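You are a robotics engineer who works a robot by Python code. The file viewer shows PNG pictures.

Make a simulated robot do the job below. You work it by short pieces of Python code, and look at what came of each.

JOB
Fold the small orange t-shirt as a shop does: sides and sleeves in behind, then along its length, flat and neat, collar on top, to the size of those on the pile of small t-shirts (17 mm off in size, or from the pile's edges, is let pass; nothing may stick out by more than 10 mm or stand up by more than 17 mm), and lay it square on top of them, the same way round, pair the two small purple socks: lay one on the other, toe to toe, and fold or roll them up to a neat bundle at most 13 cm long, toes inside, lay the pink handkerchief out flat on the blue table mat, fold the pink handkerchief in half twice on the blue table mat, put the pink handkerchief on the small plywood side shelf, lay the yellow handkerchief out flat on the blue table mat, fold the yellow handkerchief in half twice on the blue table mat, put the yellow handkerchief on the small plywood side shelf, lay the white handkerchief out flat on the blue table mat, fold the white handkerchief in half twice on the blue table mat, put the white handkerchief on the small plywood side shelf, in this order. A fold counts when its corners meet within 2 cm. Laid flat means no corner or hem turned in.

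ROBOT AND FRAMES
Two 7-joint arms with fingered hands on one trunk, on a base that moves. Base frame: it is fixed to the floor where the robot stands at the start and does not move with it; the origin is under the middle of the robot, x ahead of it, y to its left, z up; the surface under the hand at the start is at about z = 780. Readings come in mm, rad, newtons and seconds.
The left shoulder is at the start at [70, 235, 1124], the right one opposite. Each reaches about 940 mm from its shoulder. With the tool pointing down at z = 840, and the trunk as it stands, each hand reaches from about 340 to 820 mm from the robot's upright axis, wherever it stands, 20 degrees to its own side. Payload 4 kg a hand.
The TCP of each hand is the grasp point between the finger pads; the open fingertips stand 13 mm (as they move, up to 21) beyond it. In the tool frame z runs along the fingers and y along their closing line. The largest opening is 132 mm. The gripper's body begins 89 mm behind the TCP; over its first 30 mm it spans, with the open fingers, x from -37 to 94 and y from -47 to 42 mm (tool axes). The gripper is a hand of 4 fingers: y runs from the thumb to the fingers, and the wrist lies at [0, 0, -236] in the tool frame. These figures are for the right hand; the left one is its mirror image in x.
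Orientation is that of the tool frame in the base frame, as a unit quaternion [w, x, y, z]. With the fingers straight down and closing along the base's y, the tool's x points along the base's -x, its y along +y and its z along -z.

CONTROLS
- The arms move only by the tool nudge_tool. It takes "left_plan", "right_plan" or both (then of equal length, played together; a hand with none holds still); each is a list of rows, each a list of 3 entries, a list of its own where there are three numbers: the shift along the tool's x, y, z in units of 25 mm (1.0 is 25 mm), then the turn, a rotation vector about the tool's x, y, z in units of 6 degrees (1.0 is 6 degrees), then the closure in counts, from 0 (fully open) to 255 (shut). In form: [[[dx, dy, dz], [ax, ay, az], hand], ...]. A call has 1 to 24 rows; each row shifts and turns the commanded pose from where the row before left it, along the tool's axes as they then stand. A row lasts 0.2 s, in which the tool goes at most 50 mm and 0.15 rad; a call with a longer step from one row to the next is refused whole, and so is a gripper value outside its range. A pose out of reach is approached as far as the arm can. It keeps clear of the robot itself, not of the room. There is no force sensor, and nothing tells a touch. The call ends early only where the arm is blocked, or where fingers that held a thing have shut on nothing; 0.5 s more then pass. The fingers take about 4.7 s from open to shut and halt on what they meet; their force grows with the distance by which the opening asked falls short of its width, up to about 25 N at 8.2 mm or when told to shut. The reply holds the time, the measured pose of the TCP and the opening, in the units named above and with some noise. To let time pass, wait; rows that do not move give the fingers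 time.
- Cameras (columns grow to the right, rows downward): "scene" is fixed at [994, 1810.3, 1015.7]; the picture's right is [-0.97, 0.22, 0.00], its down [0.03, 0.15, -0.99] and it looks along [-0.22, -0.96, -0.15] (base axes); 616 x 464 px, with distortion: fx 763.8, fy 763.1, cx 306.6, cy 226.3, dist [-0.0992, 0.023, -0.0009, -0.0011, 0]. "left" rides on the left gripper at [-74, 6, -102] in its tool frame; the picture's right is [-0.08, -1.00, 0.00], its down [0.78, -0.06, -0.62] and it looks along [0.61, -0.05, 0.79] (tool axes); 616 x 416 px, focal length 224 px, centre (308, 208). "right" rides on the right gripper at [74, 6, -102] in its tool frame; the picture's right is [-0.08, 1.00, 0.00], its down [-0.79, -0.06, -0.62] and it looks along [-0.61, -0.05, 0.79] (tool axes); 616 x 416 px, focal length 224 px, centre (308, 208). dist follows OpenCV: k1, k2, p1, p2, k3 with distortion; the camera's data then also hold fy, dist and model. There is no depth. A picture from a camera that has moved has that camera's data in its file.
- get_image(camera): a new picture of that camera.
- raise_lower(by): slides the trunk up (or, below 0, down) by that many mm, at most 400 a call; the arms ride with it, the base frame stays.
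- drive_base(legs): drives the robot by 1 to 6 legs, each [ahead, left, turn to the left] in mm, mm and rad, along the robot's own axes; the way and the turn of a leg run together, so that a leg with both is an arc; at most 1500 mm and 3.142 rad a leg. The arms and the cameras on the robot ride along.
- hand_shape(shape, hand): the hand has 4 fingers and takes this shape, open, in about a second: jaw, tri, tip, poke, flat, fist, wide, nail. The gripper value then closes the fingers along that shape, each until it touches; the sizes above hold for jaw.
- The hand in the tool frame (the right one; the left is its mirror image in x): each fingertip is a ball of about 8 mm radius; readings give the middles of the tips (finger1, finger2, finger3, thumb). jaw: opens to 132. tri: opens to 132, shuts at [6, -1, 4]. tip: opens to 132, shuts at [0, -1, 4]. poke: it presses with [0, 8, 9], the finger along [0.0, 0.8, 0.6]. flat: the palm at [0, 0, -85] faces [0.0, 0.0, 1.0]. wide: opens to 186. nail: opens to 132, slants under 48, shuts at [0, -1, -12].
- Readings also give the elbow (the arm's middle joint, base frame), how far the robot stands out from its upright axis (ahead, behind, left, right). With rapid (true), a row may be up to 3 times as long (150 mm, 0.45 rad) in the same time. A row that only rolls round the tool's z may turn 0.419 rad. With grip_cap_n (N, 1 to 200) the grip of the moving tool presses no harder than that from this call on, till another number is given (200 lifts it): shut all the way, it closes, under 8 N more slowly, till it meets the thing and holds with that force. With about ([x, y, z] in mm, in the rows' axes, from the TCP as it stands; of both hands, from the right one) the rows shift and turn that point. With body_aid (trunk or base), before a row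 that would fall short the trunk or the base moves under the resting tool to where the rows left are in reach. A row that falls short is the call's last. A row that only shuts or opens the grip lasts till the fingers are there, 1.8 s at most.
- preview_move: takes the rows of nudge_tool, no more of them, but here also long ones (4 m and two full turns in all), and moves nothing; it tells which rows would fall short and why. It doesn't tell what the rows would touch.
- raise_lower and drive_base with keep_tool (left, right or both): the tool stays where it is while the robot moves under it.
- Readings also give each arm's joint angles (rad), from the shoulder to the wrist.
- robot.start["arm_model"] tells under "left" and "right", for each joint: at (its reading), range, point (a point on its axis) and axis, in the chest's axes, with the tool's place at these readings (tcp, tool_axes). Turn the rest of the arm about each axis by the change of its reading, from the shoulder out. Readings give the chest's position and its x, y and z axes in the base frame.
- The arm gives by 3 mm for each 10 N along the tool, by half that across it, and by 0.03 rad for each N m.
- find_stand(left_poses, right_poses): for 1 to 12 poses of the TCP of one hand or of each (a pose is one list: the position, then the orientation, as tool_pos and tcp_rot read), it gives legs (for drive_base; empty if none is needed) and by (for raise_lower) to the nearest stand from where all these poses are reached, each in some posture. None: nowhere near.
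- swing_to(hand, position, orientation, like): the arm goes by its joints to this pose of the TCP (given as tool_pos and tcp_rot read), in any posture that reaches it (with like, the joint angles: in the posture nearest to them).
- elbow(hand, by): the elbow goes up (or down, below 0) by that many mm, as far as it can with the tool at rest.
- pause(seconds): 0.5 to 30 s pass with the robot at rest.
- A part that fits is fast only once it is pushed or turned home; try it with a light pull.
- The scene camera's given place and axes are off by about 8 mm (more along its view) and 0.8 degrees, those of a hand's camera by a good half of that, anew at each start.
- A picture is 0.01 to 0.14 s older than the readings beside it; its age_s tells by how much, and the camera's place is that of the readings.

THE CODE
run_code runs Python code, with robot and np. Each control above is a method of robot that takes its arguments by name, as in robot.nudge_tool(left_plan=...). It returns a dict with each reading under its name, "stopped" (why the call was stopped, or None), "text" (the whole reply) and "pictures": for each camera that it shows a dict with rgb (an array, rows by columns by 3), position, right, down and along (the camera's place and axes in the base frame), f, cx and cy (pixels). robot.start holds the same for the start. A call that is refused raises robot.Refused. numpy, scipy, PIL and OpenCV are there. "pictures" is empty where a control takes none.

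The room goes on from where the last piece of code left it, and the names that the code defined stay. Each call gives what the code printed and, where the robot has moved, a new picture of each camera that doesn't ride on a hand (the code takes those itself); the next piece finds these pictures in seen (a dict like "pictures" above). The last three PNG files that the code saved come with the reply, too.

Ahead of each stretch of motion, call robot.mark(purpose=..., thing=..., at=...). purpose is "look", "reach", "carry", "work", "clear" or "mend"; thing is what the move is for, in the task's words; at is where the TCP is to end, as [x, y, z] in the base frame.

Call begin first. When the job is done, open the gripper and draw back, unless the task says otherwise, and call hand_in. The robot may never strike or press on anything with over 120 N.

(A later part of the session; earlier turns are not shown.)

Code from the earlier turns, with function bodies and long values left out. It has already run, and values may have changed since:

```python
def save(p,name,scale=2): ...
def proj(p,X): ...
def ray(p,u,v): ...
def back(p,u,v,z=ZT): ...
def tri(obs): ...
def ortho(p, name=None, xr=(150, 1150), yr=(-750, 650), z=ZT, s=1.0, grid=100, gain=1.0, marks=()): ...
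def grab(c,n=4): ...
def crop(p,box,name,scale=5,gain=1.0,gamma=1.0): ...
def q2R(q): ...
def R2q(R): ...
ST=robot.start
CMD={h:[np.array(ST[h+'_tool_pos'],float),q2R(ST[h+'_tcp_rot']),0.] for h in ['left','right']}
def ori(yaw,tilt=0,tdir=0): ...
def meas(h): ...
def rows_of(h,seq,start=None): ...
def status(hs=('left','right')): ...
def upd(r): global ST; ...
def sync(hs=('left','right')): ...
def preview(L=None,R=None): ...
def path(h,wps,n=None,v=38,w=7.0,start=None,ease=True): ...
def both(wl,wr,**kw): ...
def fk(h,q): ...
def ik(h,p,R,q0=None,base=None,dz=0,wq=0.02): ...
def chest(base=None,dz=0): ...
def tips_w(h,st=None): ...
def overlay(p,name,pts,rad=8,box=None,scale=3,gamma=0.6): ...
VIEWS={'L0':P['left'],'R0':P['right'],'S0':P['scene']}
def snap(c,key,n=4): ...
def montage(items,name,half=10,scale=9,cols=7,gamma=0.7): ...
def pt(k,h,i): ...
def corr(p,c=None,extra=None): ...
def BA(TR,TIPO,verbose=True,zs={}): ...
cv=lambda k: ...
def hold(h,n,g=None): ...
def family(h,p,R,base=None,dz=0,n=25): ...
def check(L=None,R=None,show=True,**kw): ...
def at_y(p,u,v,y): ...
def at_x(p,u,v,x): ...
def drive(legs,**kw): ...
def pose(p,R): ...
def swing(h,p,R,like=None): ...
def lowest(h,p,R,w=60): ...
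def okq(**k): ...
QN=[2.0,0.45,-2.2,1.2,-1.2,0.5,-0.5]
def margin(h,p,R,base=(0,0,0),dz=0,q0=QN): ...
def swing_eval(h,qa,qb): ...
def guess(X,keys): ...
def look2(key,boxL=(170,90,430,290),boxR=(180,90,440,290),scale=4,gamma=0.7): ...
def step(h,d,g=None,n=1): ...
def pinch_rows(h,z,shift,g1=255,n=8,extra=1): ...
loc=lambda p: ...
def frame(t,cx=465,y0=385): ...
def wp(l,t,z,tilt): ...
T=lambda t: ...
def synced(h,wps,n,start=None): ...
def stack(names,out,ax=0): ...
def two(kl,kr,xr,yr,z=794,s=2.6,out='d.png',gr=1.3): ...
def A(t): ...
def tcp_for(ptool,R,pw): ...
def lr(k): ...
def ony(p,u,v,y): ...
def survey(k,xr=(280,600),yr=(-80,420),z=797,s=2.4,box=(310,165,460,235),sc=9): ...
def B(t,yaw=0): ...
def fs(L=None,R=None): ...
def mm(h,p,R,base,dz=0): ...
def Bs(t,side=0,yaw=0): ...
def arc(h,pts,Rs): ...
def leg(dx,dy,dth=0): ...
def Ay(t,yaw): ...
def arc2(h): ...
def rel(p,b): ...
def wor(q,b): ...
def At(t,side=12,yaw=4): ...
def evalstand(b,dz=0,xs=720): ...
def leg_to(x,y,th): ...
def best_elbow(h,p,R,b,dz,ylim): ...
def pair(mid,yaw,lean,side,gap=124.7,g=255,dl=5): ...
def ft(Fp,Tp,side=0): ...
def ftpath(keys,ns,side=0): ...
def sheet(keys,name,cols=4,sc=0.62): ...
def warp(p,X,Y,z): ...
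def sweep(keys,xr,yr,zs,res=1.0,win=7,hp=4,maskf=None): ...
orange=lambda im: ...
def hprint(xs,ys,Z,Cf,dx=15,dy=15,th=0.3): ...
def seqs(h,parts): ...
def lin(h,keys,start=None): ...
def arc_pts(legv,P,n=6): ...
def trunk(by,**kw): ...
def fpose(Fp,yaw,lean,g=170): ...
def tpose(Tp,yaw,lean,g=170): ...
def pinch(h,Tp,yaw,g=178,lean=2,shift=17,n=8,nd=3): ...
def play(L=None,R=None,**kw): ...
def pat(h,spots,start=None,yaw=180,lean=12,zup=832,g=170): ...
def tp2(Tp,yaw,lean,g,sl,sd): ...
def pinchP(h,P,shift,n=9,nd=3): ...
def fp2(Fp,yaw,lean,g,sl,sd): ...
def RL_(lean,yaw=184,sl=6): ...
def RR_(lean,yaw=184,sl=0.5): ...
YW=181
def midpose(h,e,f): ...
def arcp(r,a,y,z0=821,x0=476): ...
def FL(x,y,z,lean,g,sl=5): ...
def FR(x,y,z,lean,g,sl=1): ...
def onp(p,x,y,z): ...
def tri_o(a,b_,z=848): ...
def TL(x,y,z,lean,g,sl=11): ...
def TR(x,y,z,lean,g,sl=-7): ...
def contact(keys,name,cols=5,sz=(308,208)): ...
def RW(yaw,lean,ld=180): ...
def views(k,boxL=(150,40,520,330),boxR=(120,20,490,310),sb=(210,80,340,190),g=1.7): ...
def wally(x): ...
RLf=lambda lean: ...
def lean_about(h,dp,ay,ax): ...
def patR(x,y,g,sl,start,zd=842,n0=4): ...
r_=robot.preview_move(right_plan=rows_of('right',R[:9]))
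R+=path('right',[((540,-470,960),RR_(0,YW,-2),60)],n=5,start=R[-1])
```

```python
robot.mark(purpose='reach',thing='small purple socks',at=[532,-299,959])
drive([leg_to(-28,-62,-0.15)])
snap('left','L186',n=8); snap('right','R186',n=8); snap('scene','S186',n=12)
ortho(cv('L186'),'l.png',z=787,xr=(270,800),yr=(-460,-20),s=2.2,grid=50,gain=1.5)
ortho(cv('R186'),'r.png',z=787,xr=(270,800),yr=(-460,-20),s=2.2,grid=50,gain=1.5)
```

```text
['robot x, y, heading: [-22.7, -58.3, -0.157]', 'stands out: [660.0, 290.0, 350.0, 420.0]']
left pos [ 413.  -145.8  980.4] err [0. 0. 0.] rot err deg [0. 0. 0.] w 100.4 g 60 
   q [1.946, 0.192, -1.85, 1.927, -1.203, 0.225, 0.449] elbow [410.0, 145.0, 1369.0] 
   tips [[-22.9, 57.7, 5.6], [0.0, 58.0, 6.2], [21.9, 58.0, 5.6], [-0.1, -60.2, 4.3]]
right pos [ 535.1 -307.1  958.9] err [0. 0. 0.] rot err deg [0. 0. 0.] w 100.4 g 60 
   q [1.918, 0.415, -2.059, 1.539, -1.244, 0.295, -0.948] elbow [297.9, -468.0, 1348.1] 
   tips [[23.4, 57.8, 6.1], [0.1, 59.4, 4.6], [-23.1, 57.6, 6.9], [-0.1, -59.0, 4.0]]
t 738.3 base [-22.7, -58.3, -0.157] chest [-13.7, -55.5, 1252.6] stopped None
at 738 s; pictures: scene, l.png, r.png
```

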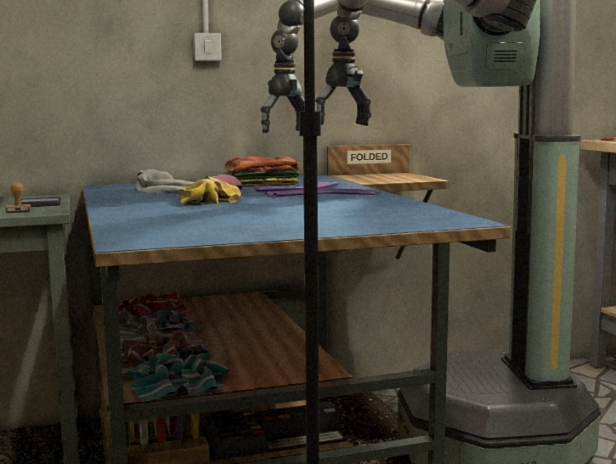

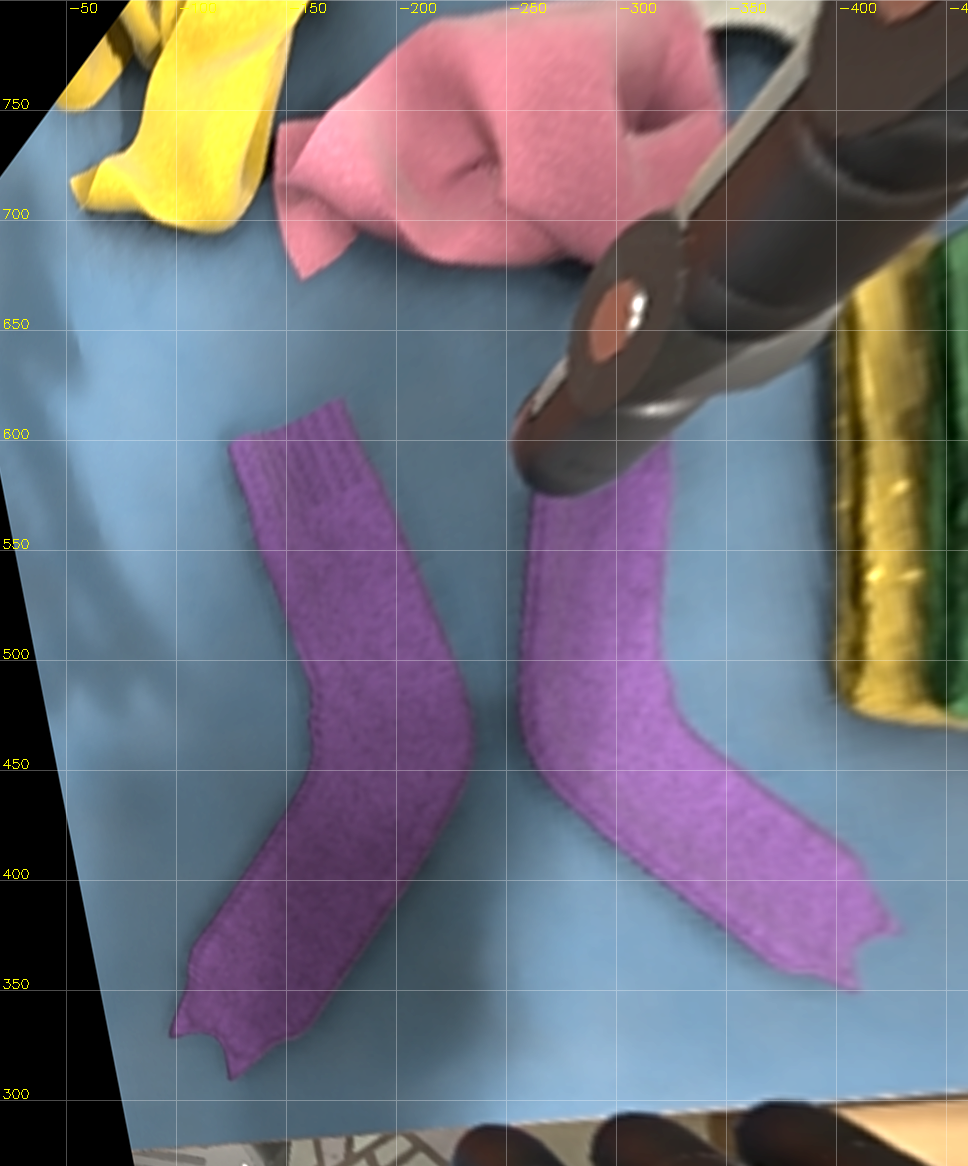

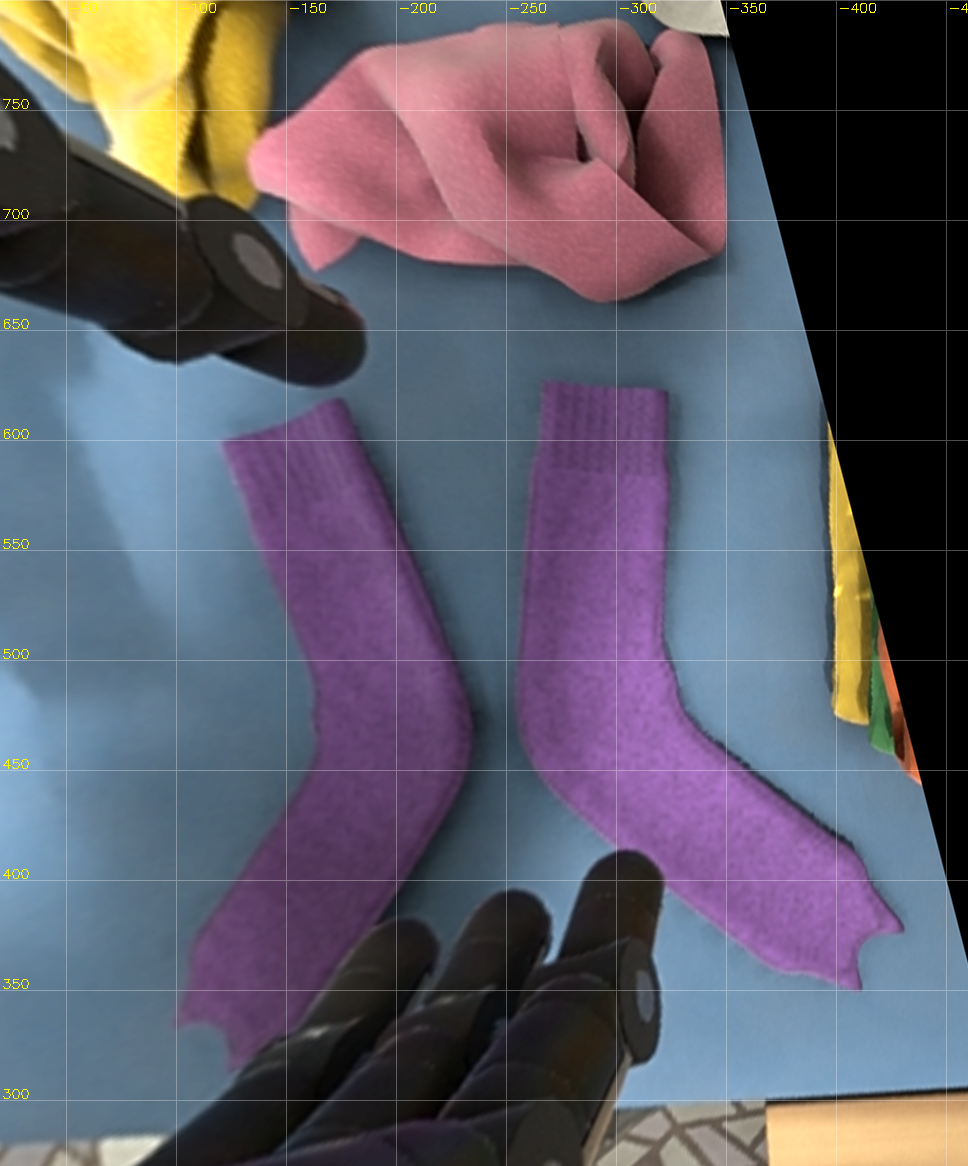

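```python
robot.mark(purpose='reach',thing='small purple sock',at=[600,-294,796])
P=tpose((637,-295,790.5),177,2,188)
R=path('right',[((P[0][0]-8,-297,850),P[1],188),P],n=10)
L=path('left',[((430,-40,985),ori(186,6,270),60),((440,50,960),ori(180,12,270),60)],n=10)
ok=check(L=L,R=R,show=False); print(ok)
play(L=L,R=R)
e=tpose((610,-294.5,790.5),177,2,255)
R=lin('right',[(e[0],e[1],255,8),(e[0],e[1],255,2)])
R+=path('right',[((590,-294,850),ori(177),255)],n=4,start=R[-1])
play(R=R)
snap('left','L187',n=6); snap('right','R187',n=6); lr('187')
```

```text
True
left pos [440.4  48.9 959.7] err [ 0.4 -1.1 -0.3] rot err deg [-0.   0.2  0.1] w 100.4 g 60 
   q [1.958, 0.89, -1.984, 2.215, -1.136, 0.143, -0.089] elbow [347.1, 373.2, 1329.0] 
   tips [[-22.9, 57.7, 5.6], [0.0, 58.0, 6.2], [21.9, 58.0, 5.6], [-0.1, -60.2, 4.3]]
right pos [ 610.6 -293.3  797.7] err [0.5 0.3 2.5] rot err deg [-0.2 -0.  -0.1] w 33.9 g 188 
   q [1.527, 0.084, -2.161, 0.785, -1.114, 0.391, -0.88] elbow [348.1, -362.8, 1217.1] 
   tips [[22.8, 24.7, 4.7], [0.4, 24.7, 5.2], [-23.4, 24.4, 4.8], [0.4, -25.2, 4.2]]
t 741.4 base [-22.7, -58.3, -0.157] chest [-14.0, -53.8, 1252.1] stopped None
right pos [ 590.3 -294.6  851. ] err [ 0.3 -0.6  1. ] rot err deg [-0.3  0.2  0. ] w 0.0 g 255 
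   q [1.648, 0.243, -2.059, 1.114, -1.168, 0.265, -0.773] elbow [336.2, -415.0, 1261.7] 
   tips [[23.4, -5.5, -1.0], [0.6, 15.8, 7.3], [-23.0, -5.2, 0.1], [-0.2, 3.2, -2.2]]
t 745.4 base [-22.7, -58.3, -0.157] chest [-13.6, -54.0, 1252.1] stopped None
at 745 s; pictures: scene, lr.png
```

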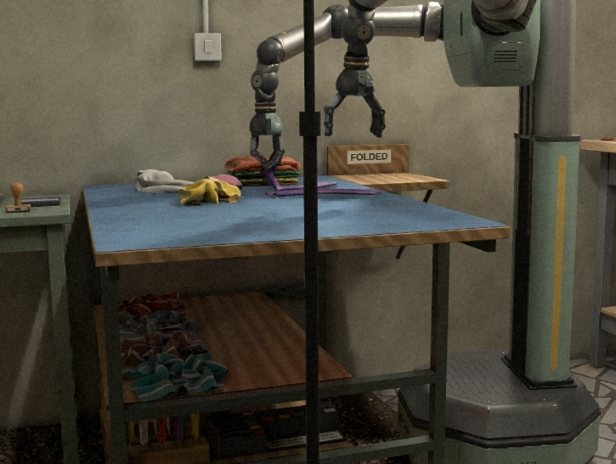

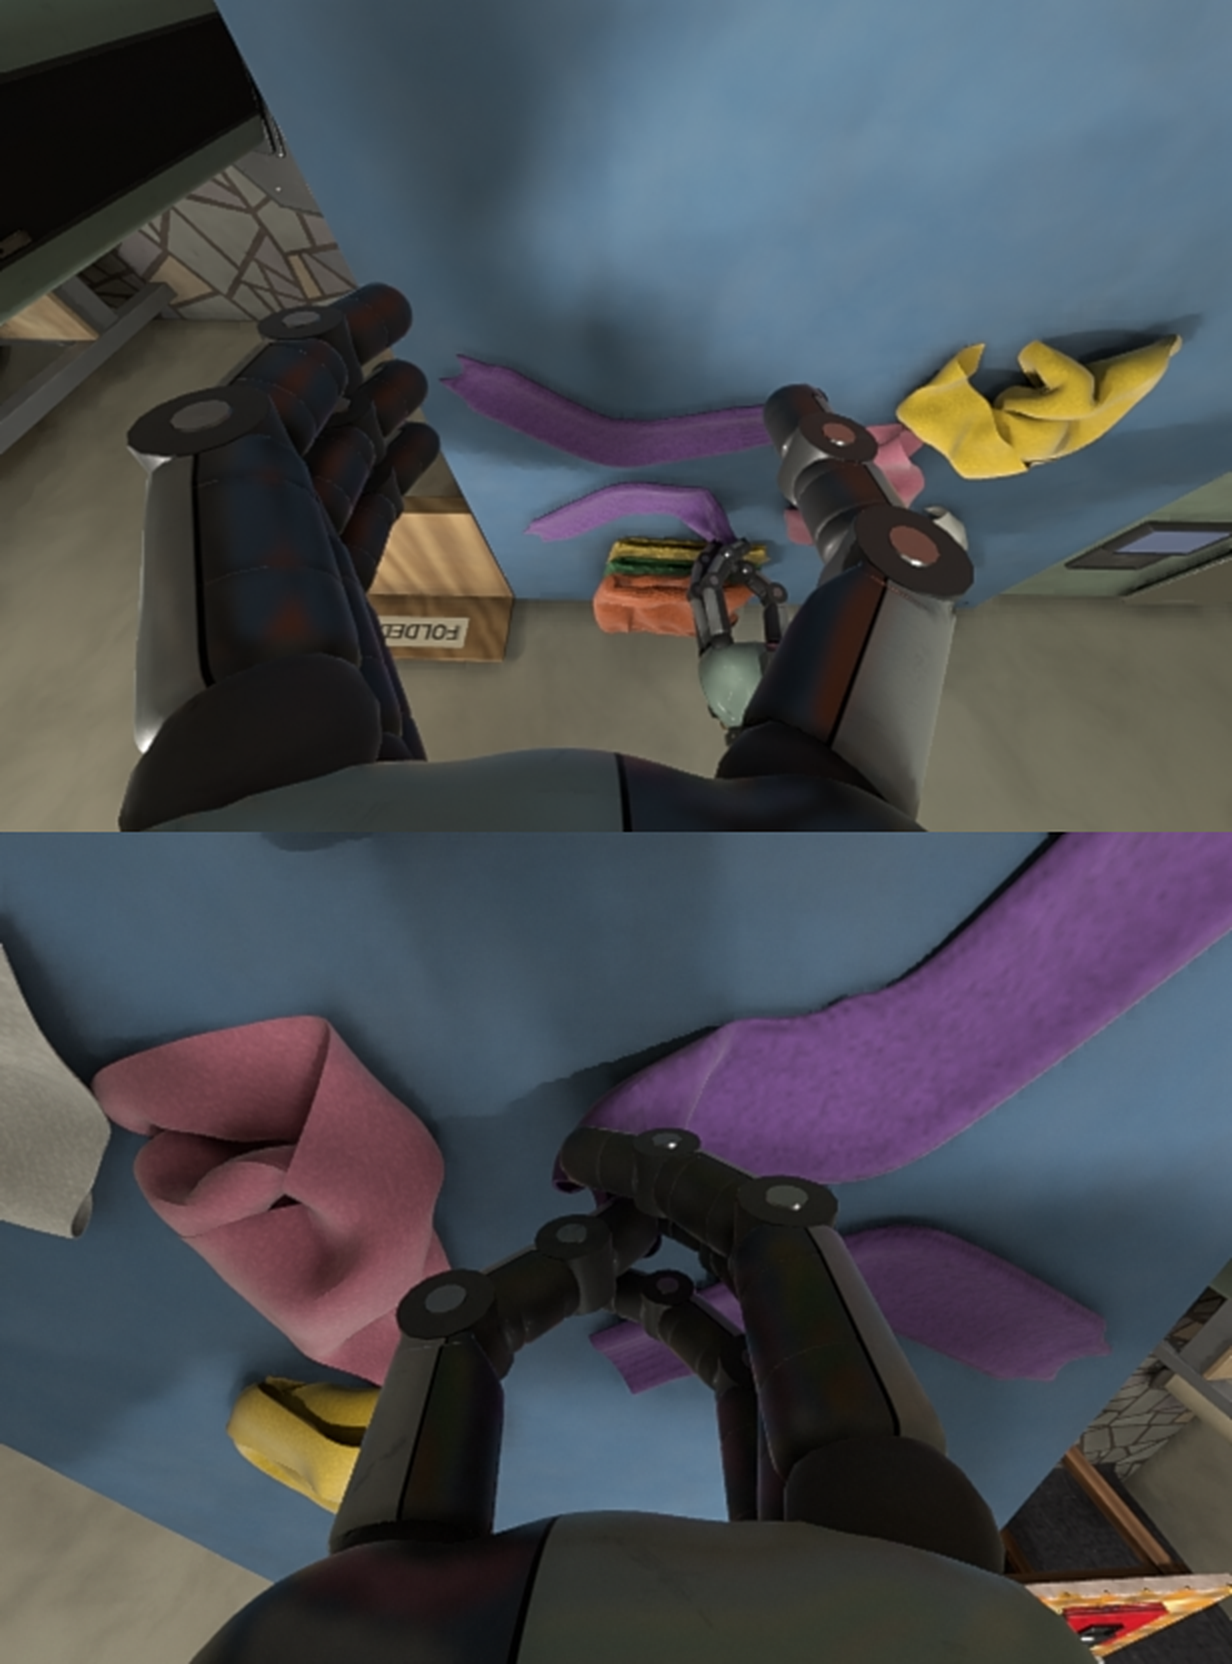

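```python
robot.mark(purpose='carry',thing='small purple sock',at=[400,-175,1112])
R=path('right',[((540,-295,935),ori(177),255),((485,-298,1030),ori(177),255),((455,-290,1105),ori(165),255)],n=11,ease=True)
R2=path('right',[((425,-235,1115),ori(90),255),((400,-175,1112),ori(15),255)],n=21,start=R[-1])
print(check(R=R+R2[:12],show=False), mm('right',np.array([400,-175,1112.]),ori(15),tuple(ST['robot x, y, heading'])))
play(R=R+R2)
snap('left','L188',n=6); snap('right','R188',n=6); snap('scene','S188',n=12); lr('188')
crop(VIEWS['S188'],(240,50,420,210),'s.png',scale=7,gamma=0.6)
```

```text
True 0.17
right pos [ 400.1 -175.2 1112.8] err [ 0.1 -0.2  0.8] rot err deg [0.  0.  0.1] w 0.0 g 255 
   q [2.29, 0.358, -1.848, 1.998, -1.265, 0.595, 2.787] elbow [246.0, -438.1, 1465.0] 
   tips [[23.4, -7.5, -1.4], [-0.3, 16.9, 9.8], [-22.8, -7.9, -0.3], [0.3, 6.1, -1.7]]
t 753.4 base [-22.7, -58.3, -0.157] chest [-14.2, -53.8, 1251.7] stopped None
at 755 s; pictures: scene, lr.png, s.png
```

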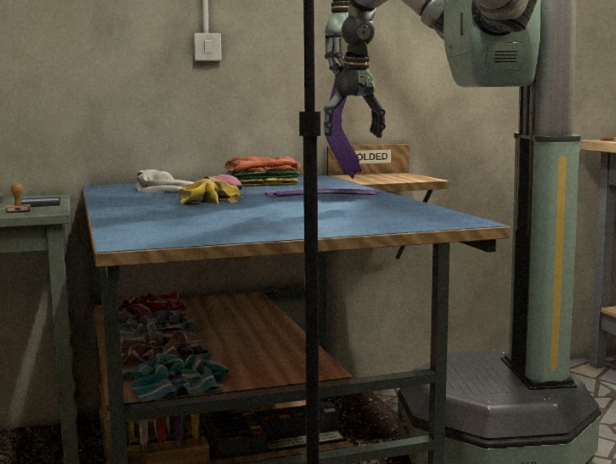

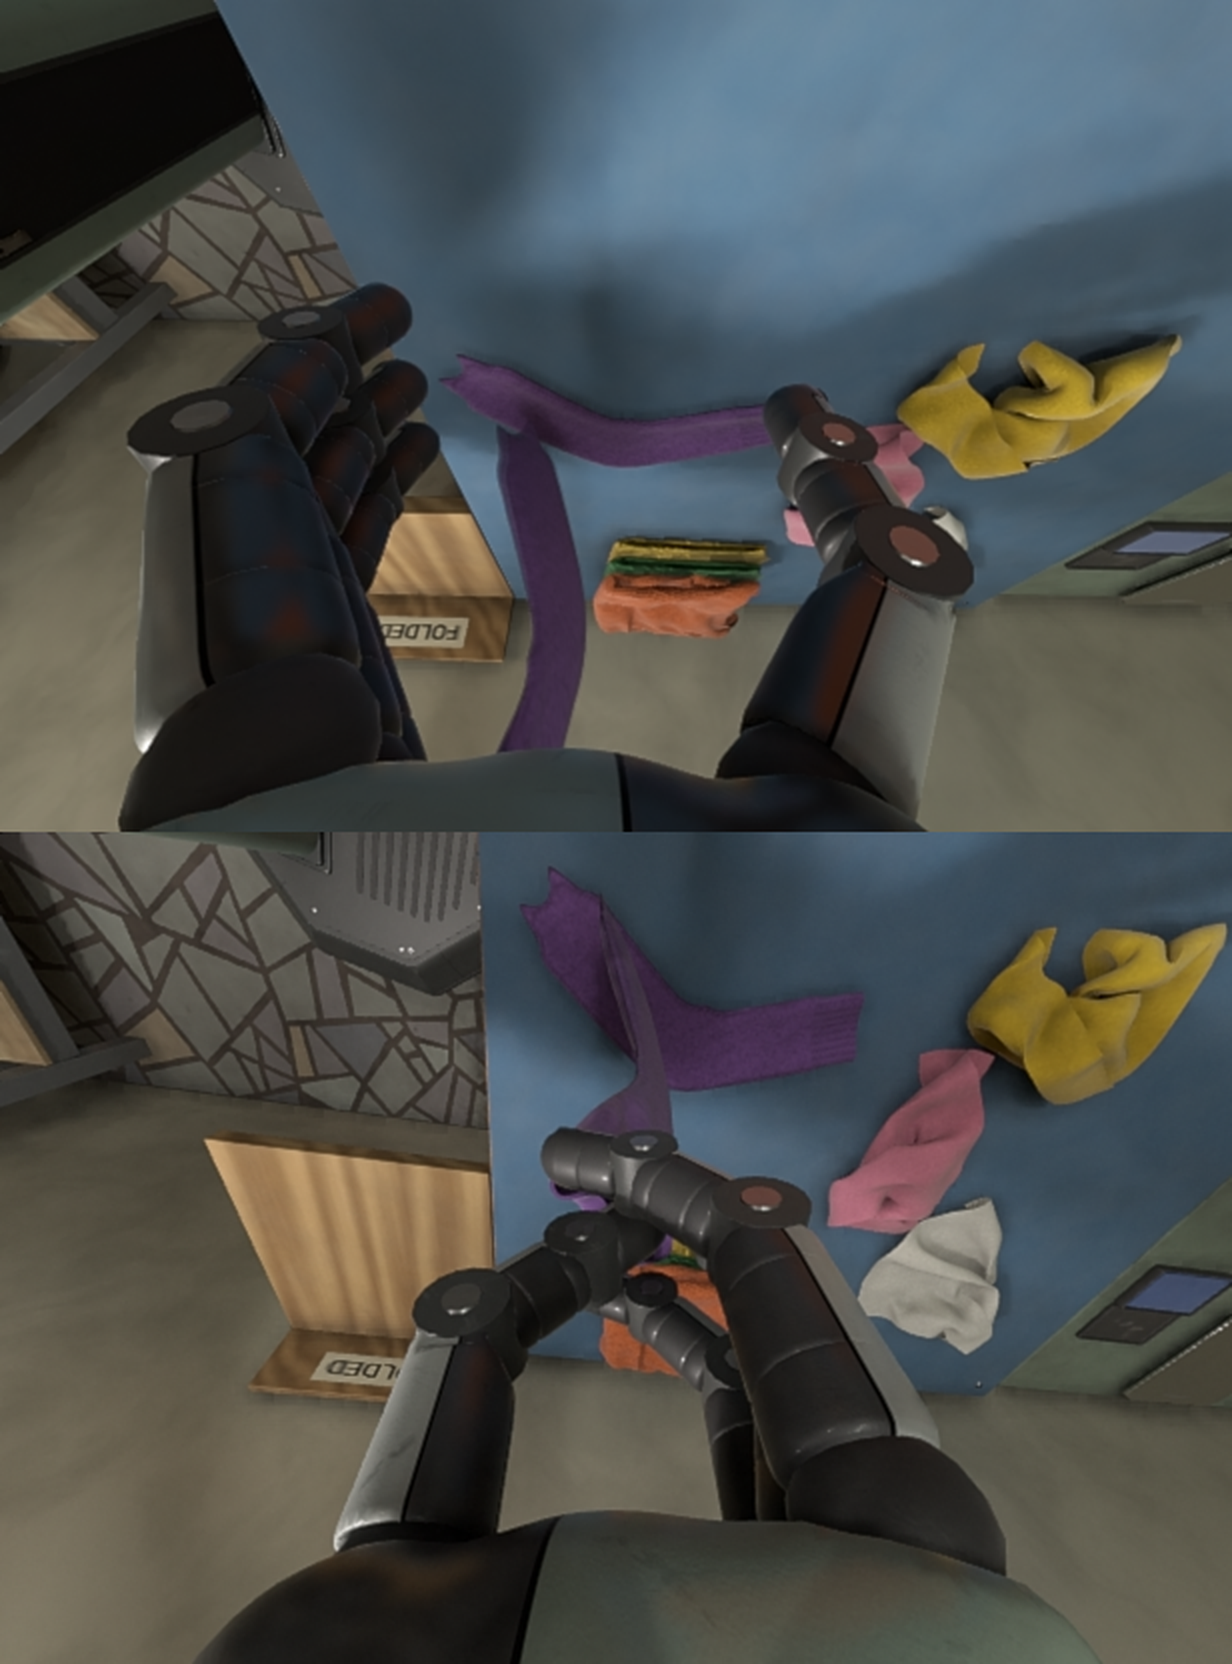

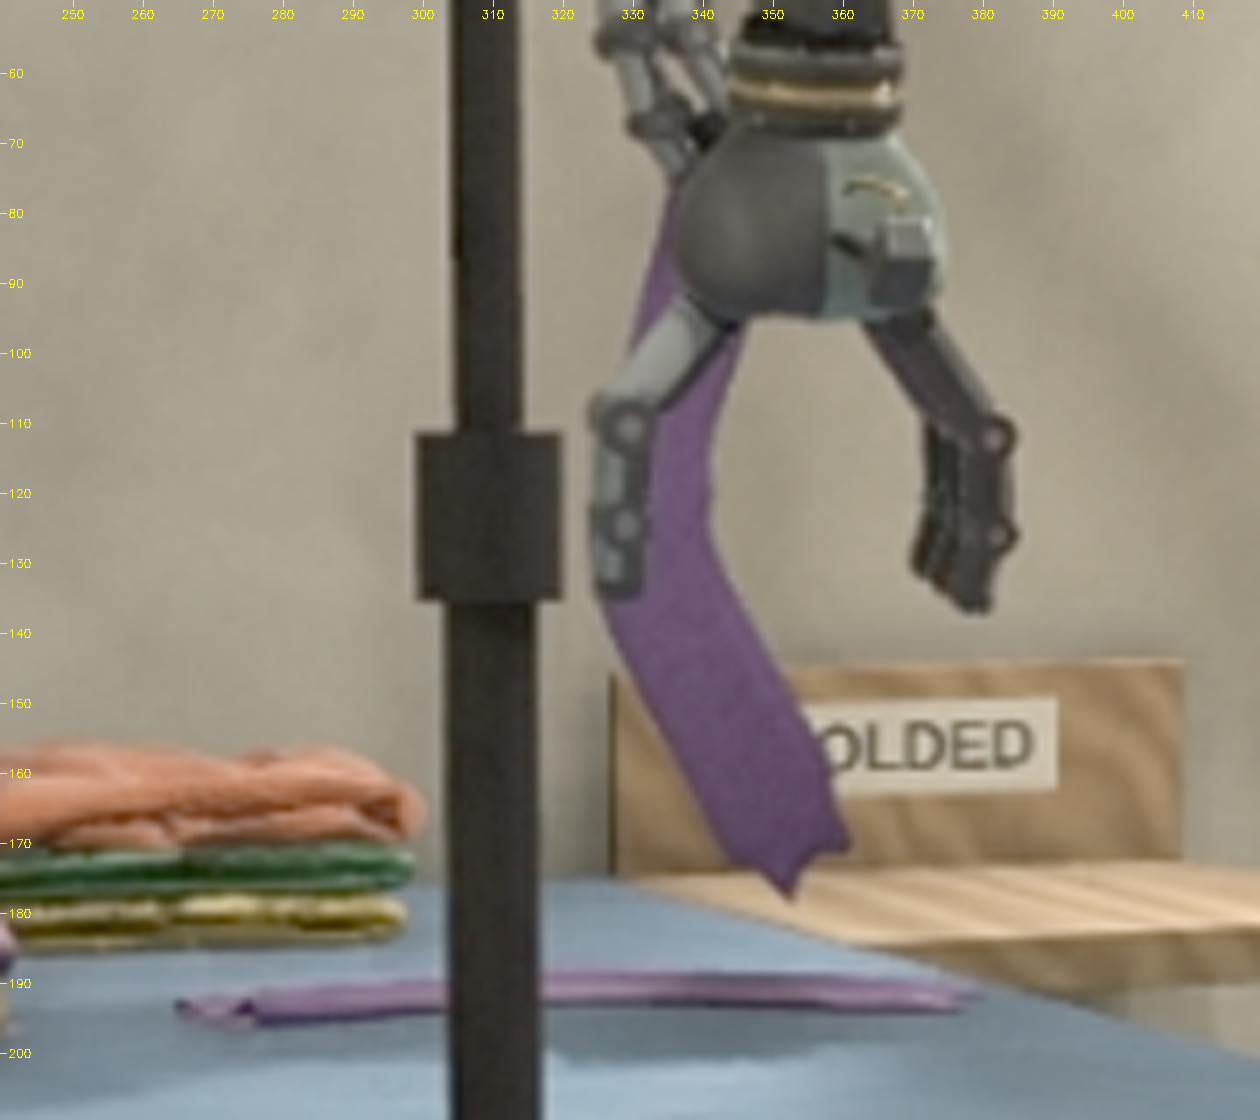

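```python
crop(VIEWS['L188'],(200,160,330,390),'l.png',scale=6,gain=2.2,gamma=0.7); crop(VIEWS['R188'],(245,5,365,200),'r.png',scale=6,gain=2.4,gamma=0.7)
S=cv('S188')
for P_ in [(330,-98,787),(311,-125,787),(618,-177,787),(599,-123,787)]: print(P_,np.round(proj(S,np.array(P_,float)),1))
```

```text
(330, -98, 787) [378.1 192.7]
(311, -125, 787) [381.5 191.4]
(618, -177, 787) [266.  193.7]
(599, -123, 787) [277.  195.6]
at 755 s; pictures: l.png, r.png
```

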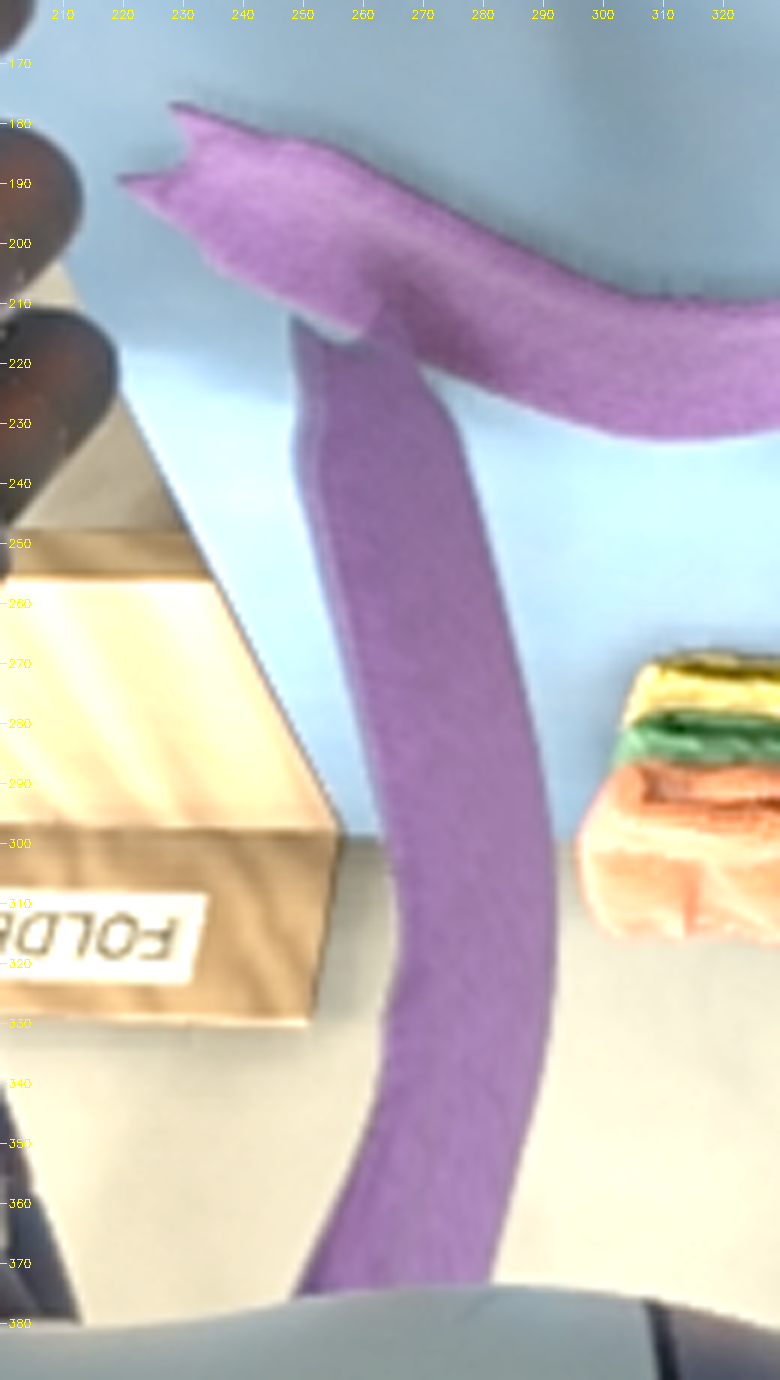

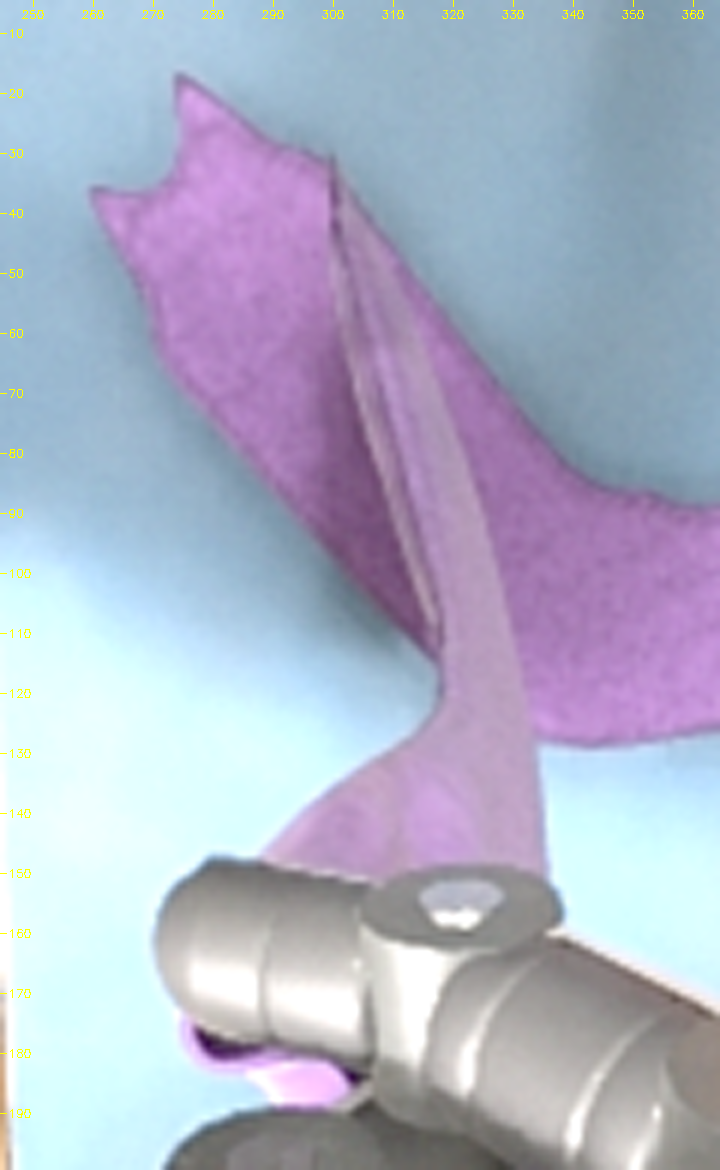

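```python
import time
status()
snap('left','L189',n=8); snap('right','R189',n=8); snap('scene','S189',n=12)
lr('189')
crop(VIEWS['S189'],(230,20,430,220),'s.png',scale=5,gamma=0.7)
```

```text
left pos [440.5  48.8 959.7] err [ 0.5 -1.2 -0.3] rot err deg [-0.   0.2  0.1] w 100.4 g 60 
   q [1.972, 0.887, -2.004, 2.215, -1.124, 0.147, -0.087] elbow [347.1, 372.0, 1332.1] 
   tips [[-22.9, 57.7, 5.6], [0.0, 58.0, 6.2], [21.9, 58.0, 5.6], [-0.1, -60.2, 4.3]]
right pos [ 400.1 -175.2 1112.8] err [ 0.1 -0.2  0.8] rot err deg [0.  0.  0.1] w 0.0 g 255 
   q [2.29, 0.358, -1.848, 1.998, -1.265, 0.595, 2.787] elbow [246.0, -438.1, 1465.0] 
   tips [[23.4, -7.5, -1.4], [-0.3, 16.9, 9.8], [-22.8, -7.9, -0.3], [0.3, 6.1, -1.7]]
t 753.4 base [-22.7, -58.3, -0.157] chest [-14.2, -53.8, 1251.7] stopped None
at 755 s; pictures: lr.png, s.png
```

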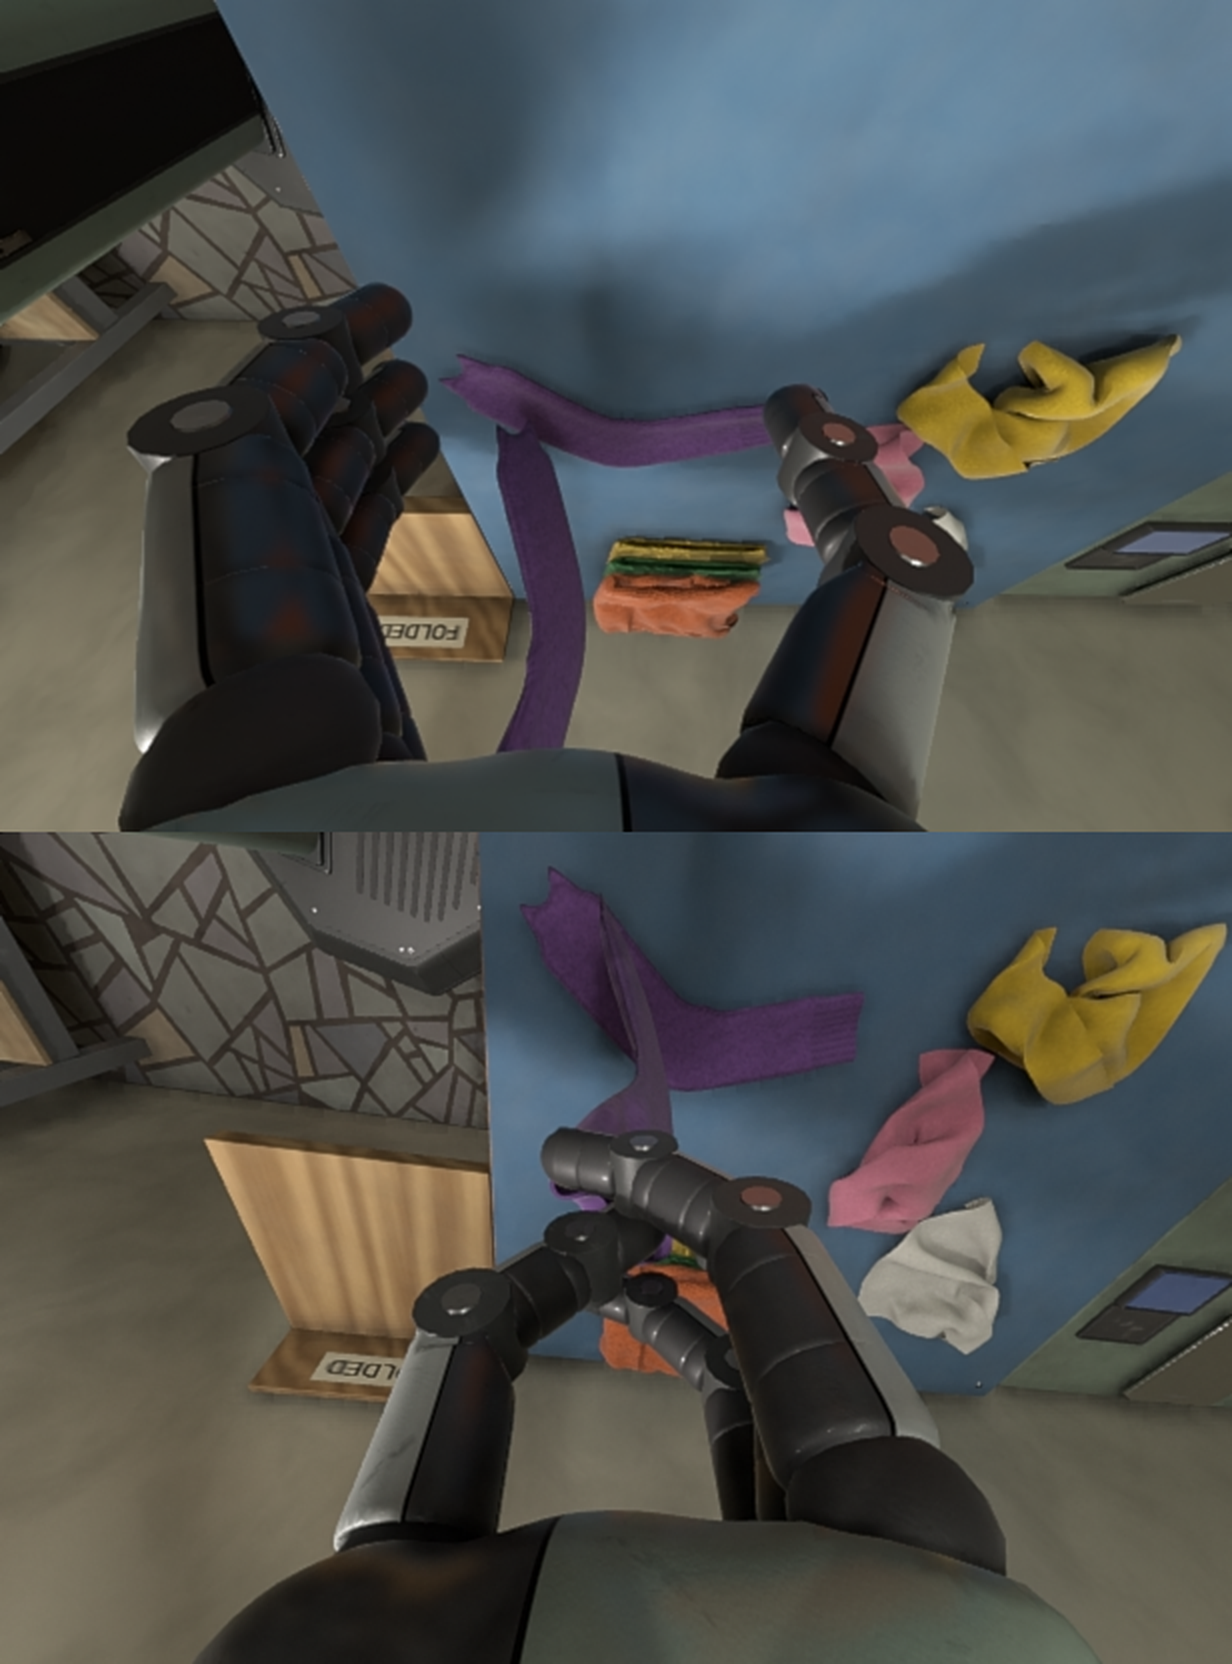

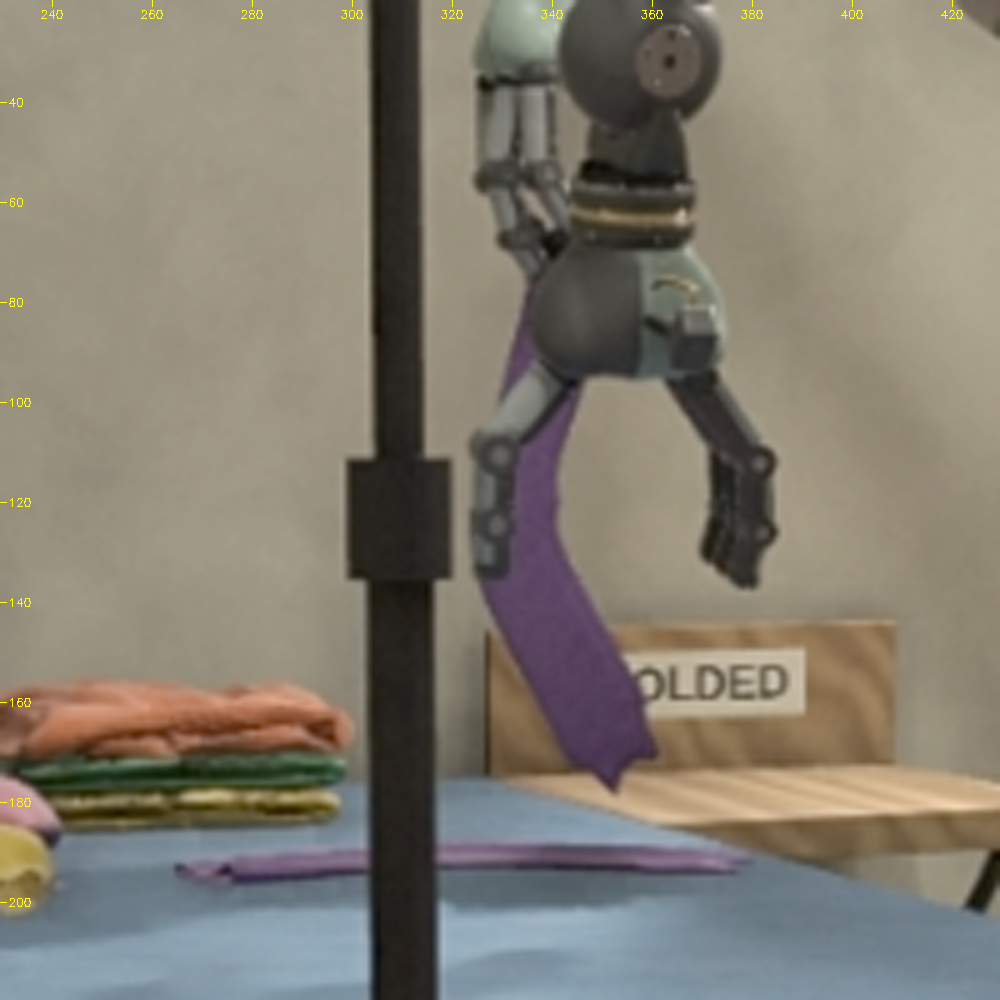

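```python
L=cv('L189');Rr=cv('R189');S=cv('S189')
crop(VIEWS['L189'],(200,160,400,390),'l.png',scale=5,gain=1.8,gamma=0.8)
crop(VIEWS['R189'],(240,5,440,215),'r.png',scale=5,gain=1.9,gamma=0.8)
print(tri([(L,248.5,212),(Rr,300,42),(S,353.5,179.5)]))
print(tri([(L,264,209),(Rr,300,30),(S,353.5,179.5)]))
print(tri([(L,248.5,212),(Rr,300,30),(S,362,172)]))
print(tri([(L,248.5,212),(Rr,300,42),(S,362,172)]))
print(tri([(L,264,209),(Rr,300,42),(S,353.5,179.5)]))
```

```text
(array([ 377.3, -119.1,  827.8]), [array([ 7.9, -3.1]), array([1. , 4.7]), array([ 5.2, -2.1])])
(array([ 385.8, -107.8,  828.2]), [array([-2.7, -4.4]), array([8.4, 8.4]), array([ 3.4, -1.8])])
(array([ 372.5, -102.3,  845.2]), [array([ 1.1, -1.4]), array([-0.6,  1. ]), array([ 0.3, -0.7])])
(array([ 371.6, -112.1,  841.8]), [array([1.7, 1. ]), array([-2.5, -2.1]), array([-0.5,  0.3])])
(array([ 385. , -118.2,  824.3]), [array([-2.3, -1.9]), array([6.4, 5.1]), array([ 2.5, -0.7])])
at 755 s; pictures: l.png, r.png
```

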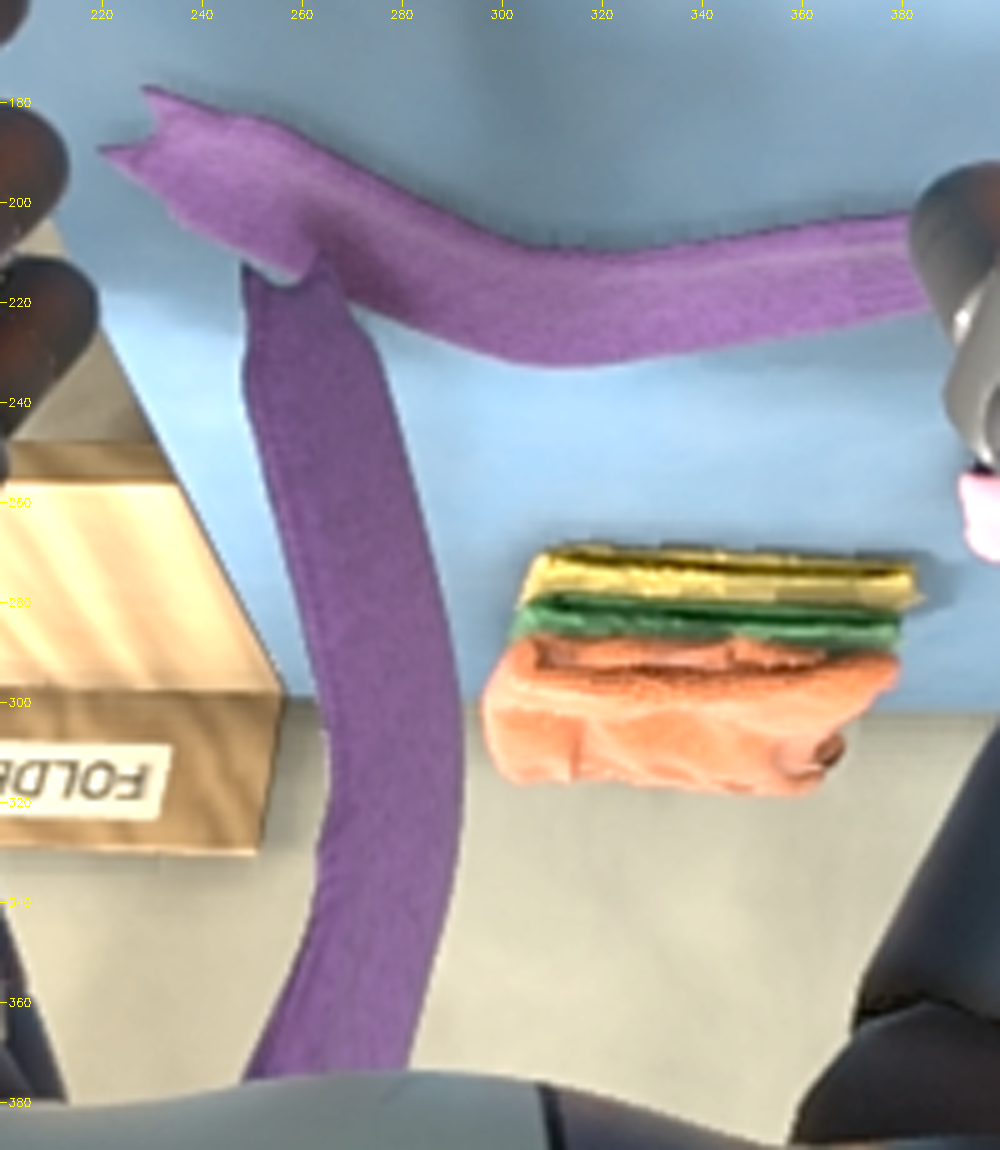

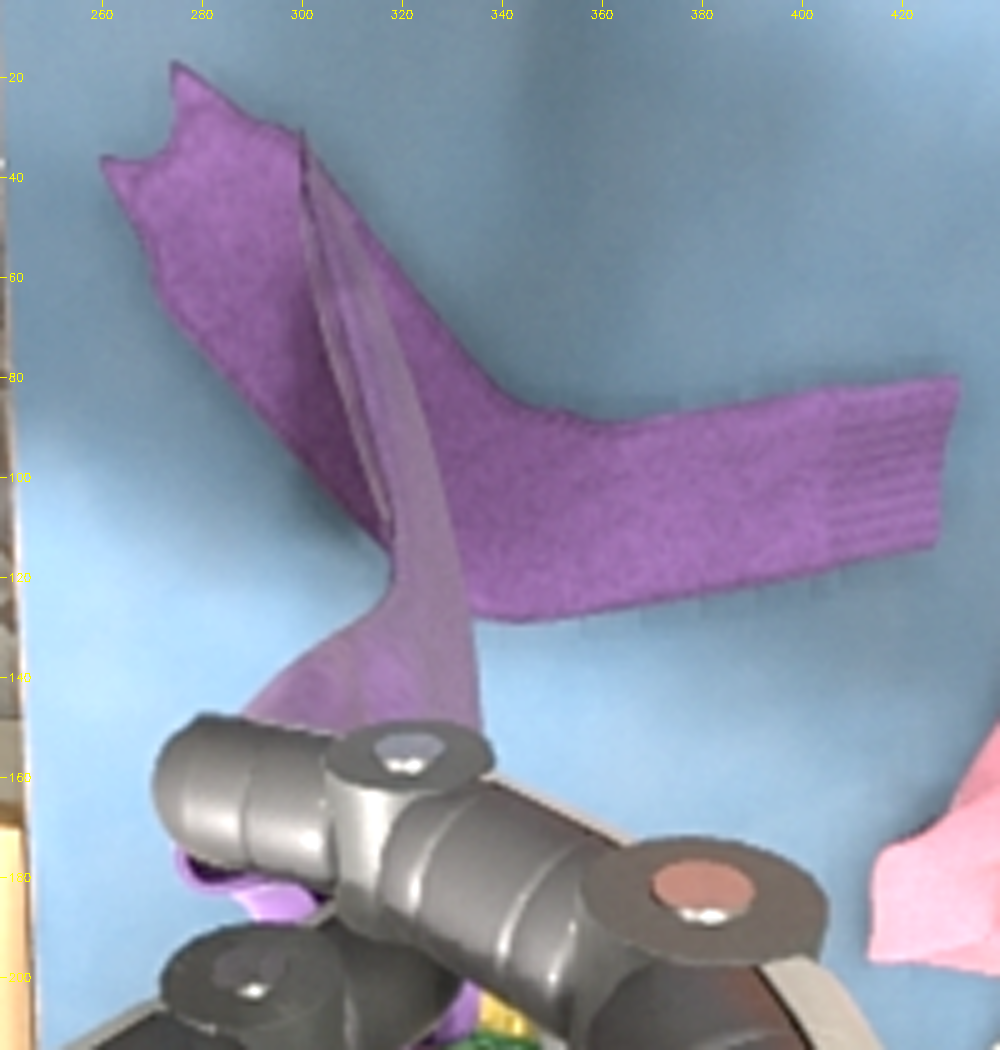

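```python
X,_=tri([(L,263.5,209.5),(S,353.5,179.5)]); print(X,_,proj(Rr,X))
X,_=tri([(L,248.5,212),(S,362,172)]); print(X,_,proj(Rr,X))
X,_=tri([(L,292,305),(S,327,137)]); print('heel',X,_,proj(Rr,X))
X,_=tri([(L,265,308),(S,342,128)]); print('instep',X,_,proj(Rr,X))
b=ST['robot x, y, heading']
for p,yw in [((320,-165,1084),15),((320,-165,1084),5),((320,-165,1084),0),((400,-200,1020),5),((400,-200,1020),-5),((480,-200,930),5),((590,-156,805),20)]:
    print(p,yw,mm('right',np.array(p,float),ori(yw),b))
```

```text
[ 387.7 -127.9  821.4] [array([0.8, 0.3]), array([0.5, 0.1])] [306.9  55.4]
[ 370.3 -109.2  842.6] [array([0.5, 0.2]), array([0.3, 0. ])] [296.9  37. ]
heel [ 438.8 -216.9  933.9] [array([-0.9, -1.2]), array([-0.6, -0.6])] [330.7 149.3]
instep [ 406.6 -168.5  956.6] [array([1.1, 1.1]), array([0.6, 0.4])] [315.9 112. ]
(320, -165, 1084) 15 -0.15
(320, -165, 1084) 5 -0.5
(320, -165, 1084) 0 -0.68
(400, -200, 1020) 5 0.01
(400, -200, 1020) -5 -0.25
(480, -200, 930) 5 0.23
(590, -156, 805) 20 0.32
at 755 s; pictures: none, as the robot has not moved
```

```python
for b in [(-90,-58,-0.157),(-90,-30,-0.3),(-90,0,-0.35),(-80,30,-0.45),(-100,-30,-0.4)]:
    print(b,[mm('right',np.array(p,float),ori(yw),b) for p,yw in [((326,-168,1084),10),((326,-168,1084),0),((326,-168,1084),-10),((400,-200,1020),-5),((480,-200,930),5),((590,-156,805),20)]],
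      'L toe',[mm('left',np.array((325,-112,795.)),ori(yw),b) for yw in (145,180)], 'R toe',[mm('right',np.array((325,-112,795.)),ori(yw),b) for yw in (145,)],'R cuff',mm('right',np.array((600,-150,795.)),ori(200),b),'L cuff',mm('left',np.array((600,-150,795.)),ori(200),b))
```

```text
(-90, -58, -0.157) [0.04, -0.17, -0.53, 0.02, 0.35, 0.15] L toe [0.35, 0.35] R toe [0.35] R cuff -0.21 L cuff -0.09
(-90, -30, -0.3) [0.17, 0.01, -0.22, 0.15, 0.35, -0.37] L toe [0.35, 0.35] R toe [0.35] R cuff -0.48 L cuff 0.24
(-90, 0, -0.35) [0.25, 0.09, -0.04, 0.22, 0.35, -0.43] L toe [0.35, 0.35] R toe [0.35] R cuff -0.55 L cuff 0.17
(-80, 30, -0.45) [0.34, 0.18, 0.02, 0.3, 0.28, -0.59] L toe [0.35, 0.35] R toe [0.35] R cuff -0.71 L cuff 0.35
(-100, -30, -0.4) [0.26, 0.1, 0.0, 0.23, 0.19, -0.77] L toe [0.35, 0.35] R toe [0.27] R cuff -0.89 L cuff 0.35
at 755 s; pictures: none, as the robot has not moved
```

```python
print(ST['trunk travel left (down, up)'],QN)
b=ST['robot x, y, heading']
print(chest(b,0)[0], margin('right',np.array([400,-175,1112.]),ori(15),base=b))
```

```text
[-730.0, 210.0] [2.0, 0.45, -2.2, 1.2, -1.2, 0.5, -0.5]
[   1.6  -67.7 1251.5] (np.float64(0.16654450776605279), array([ 2.4,  0.3, -1.9,  2. , -1.2,  0.6,  2.8]), array([ 251.1, -426. , 1481.9]))
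at 755 s; pictures: none, as the robot has not moved
```

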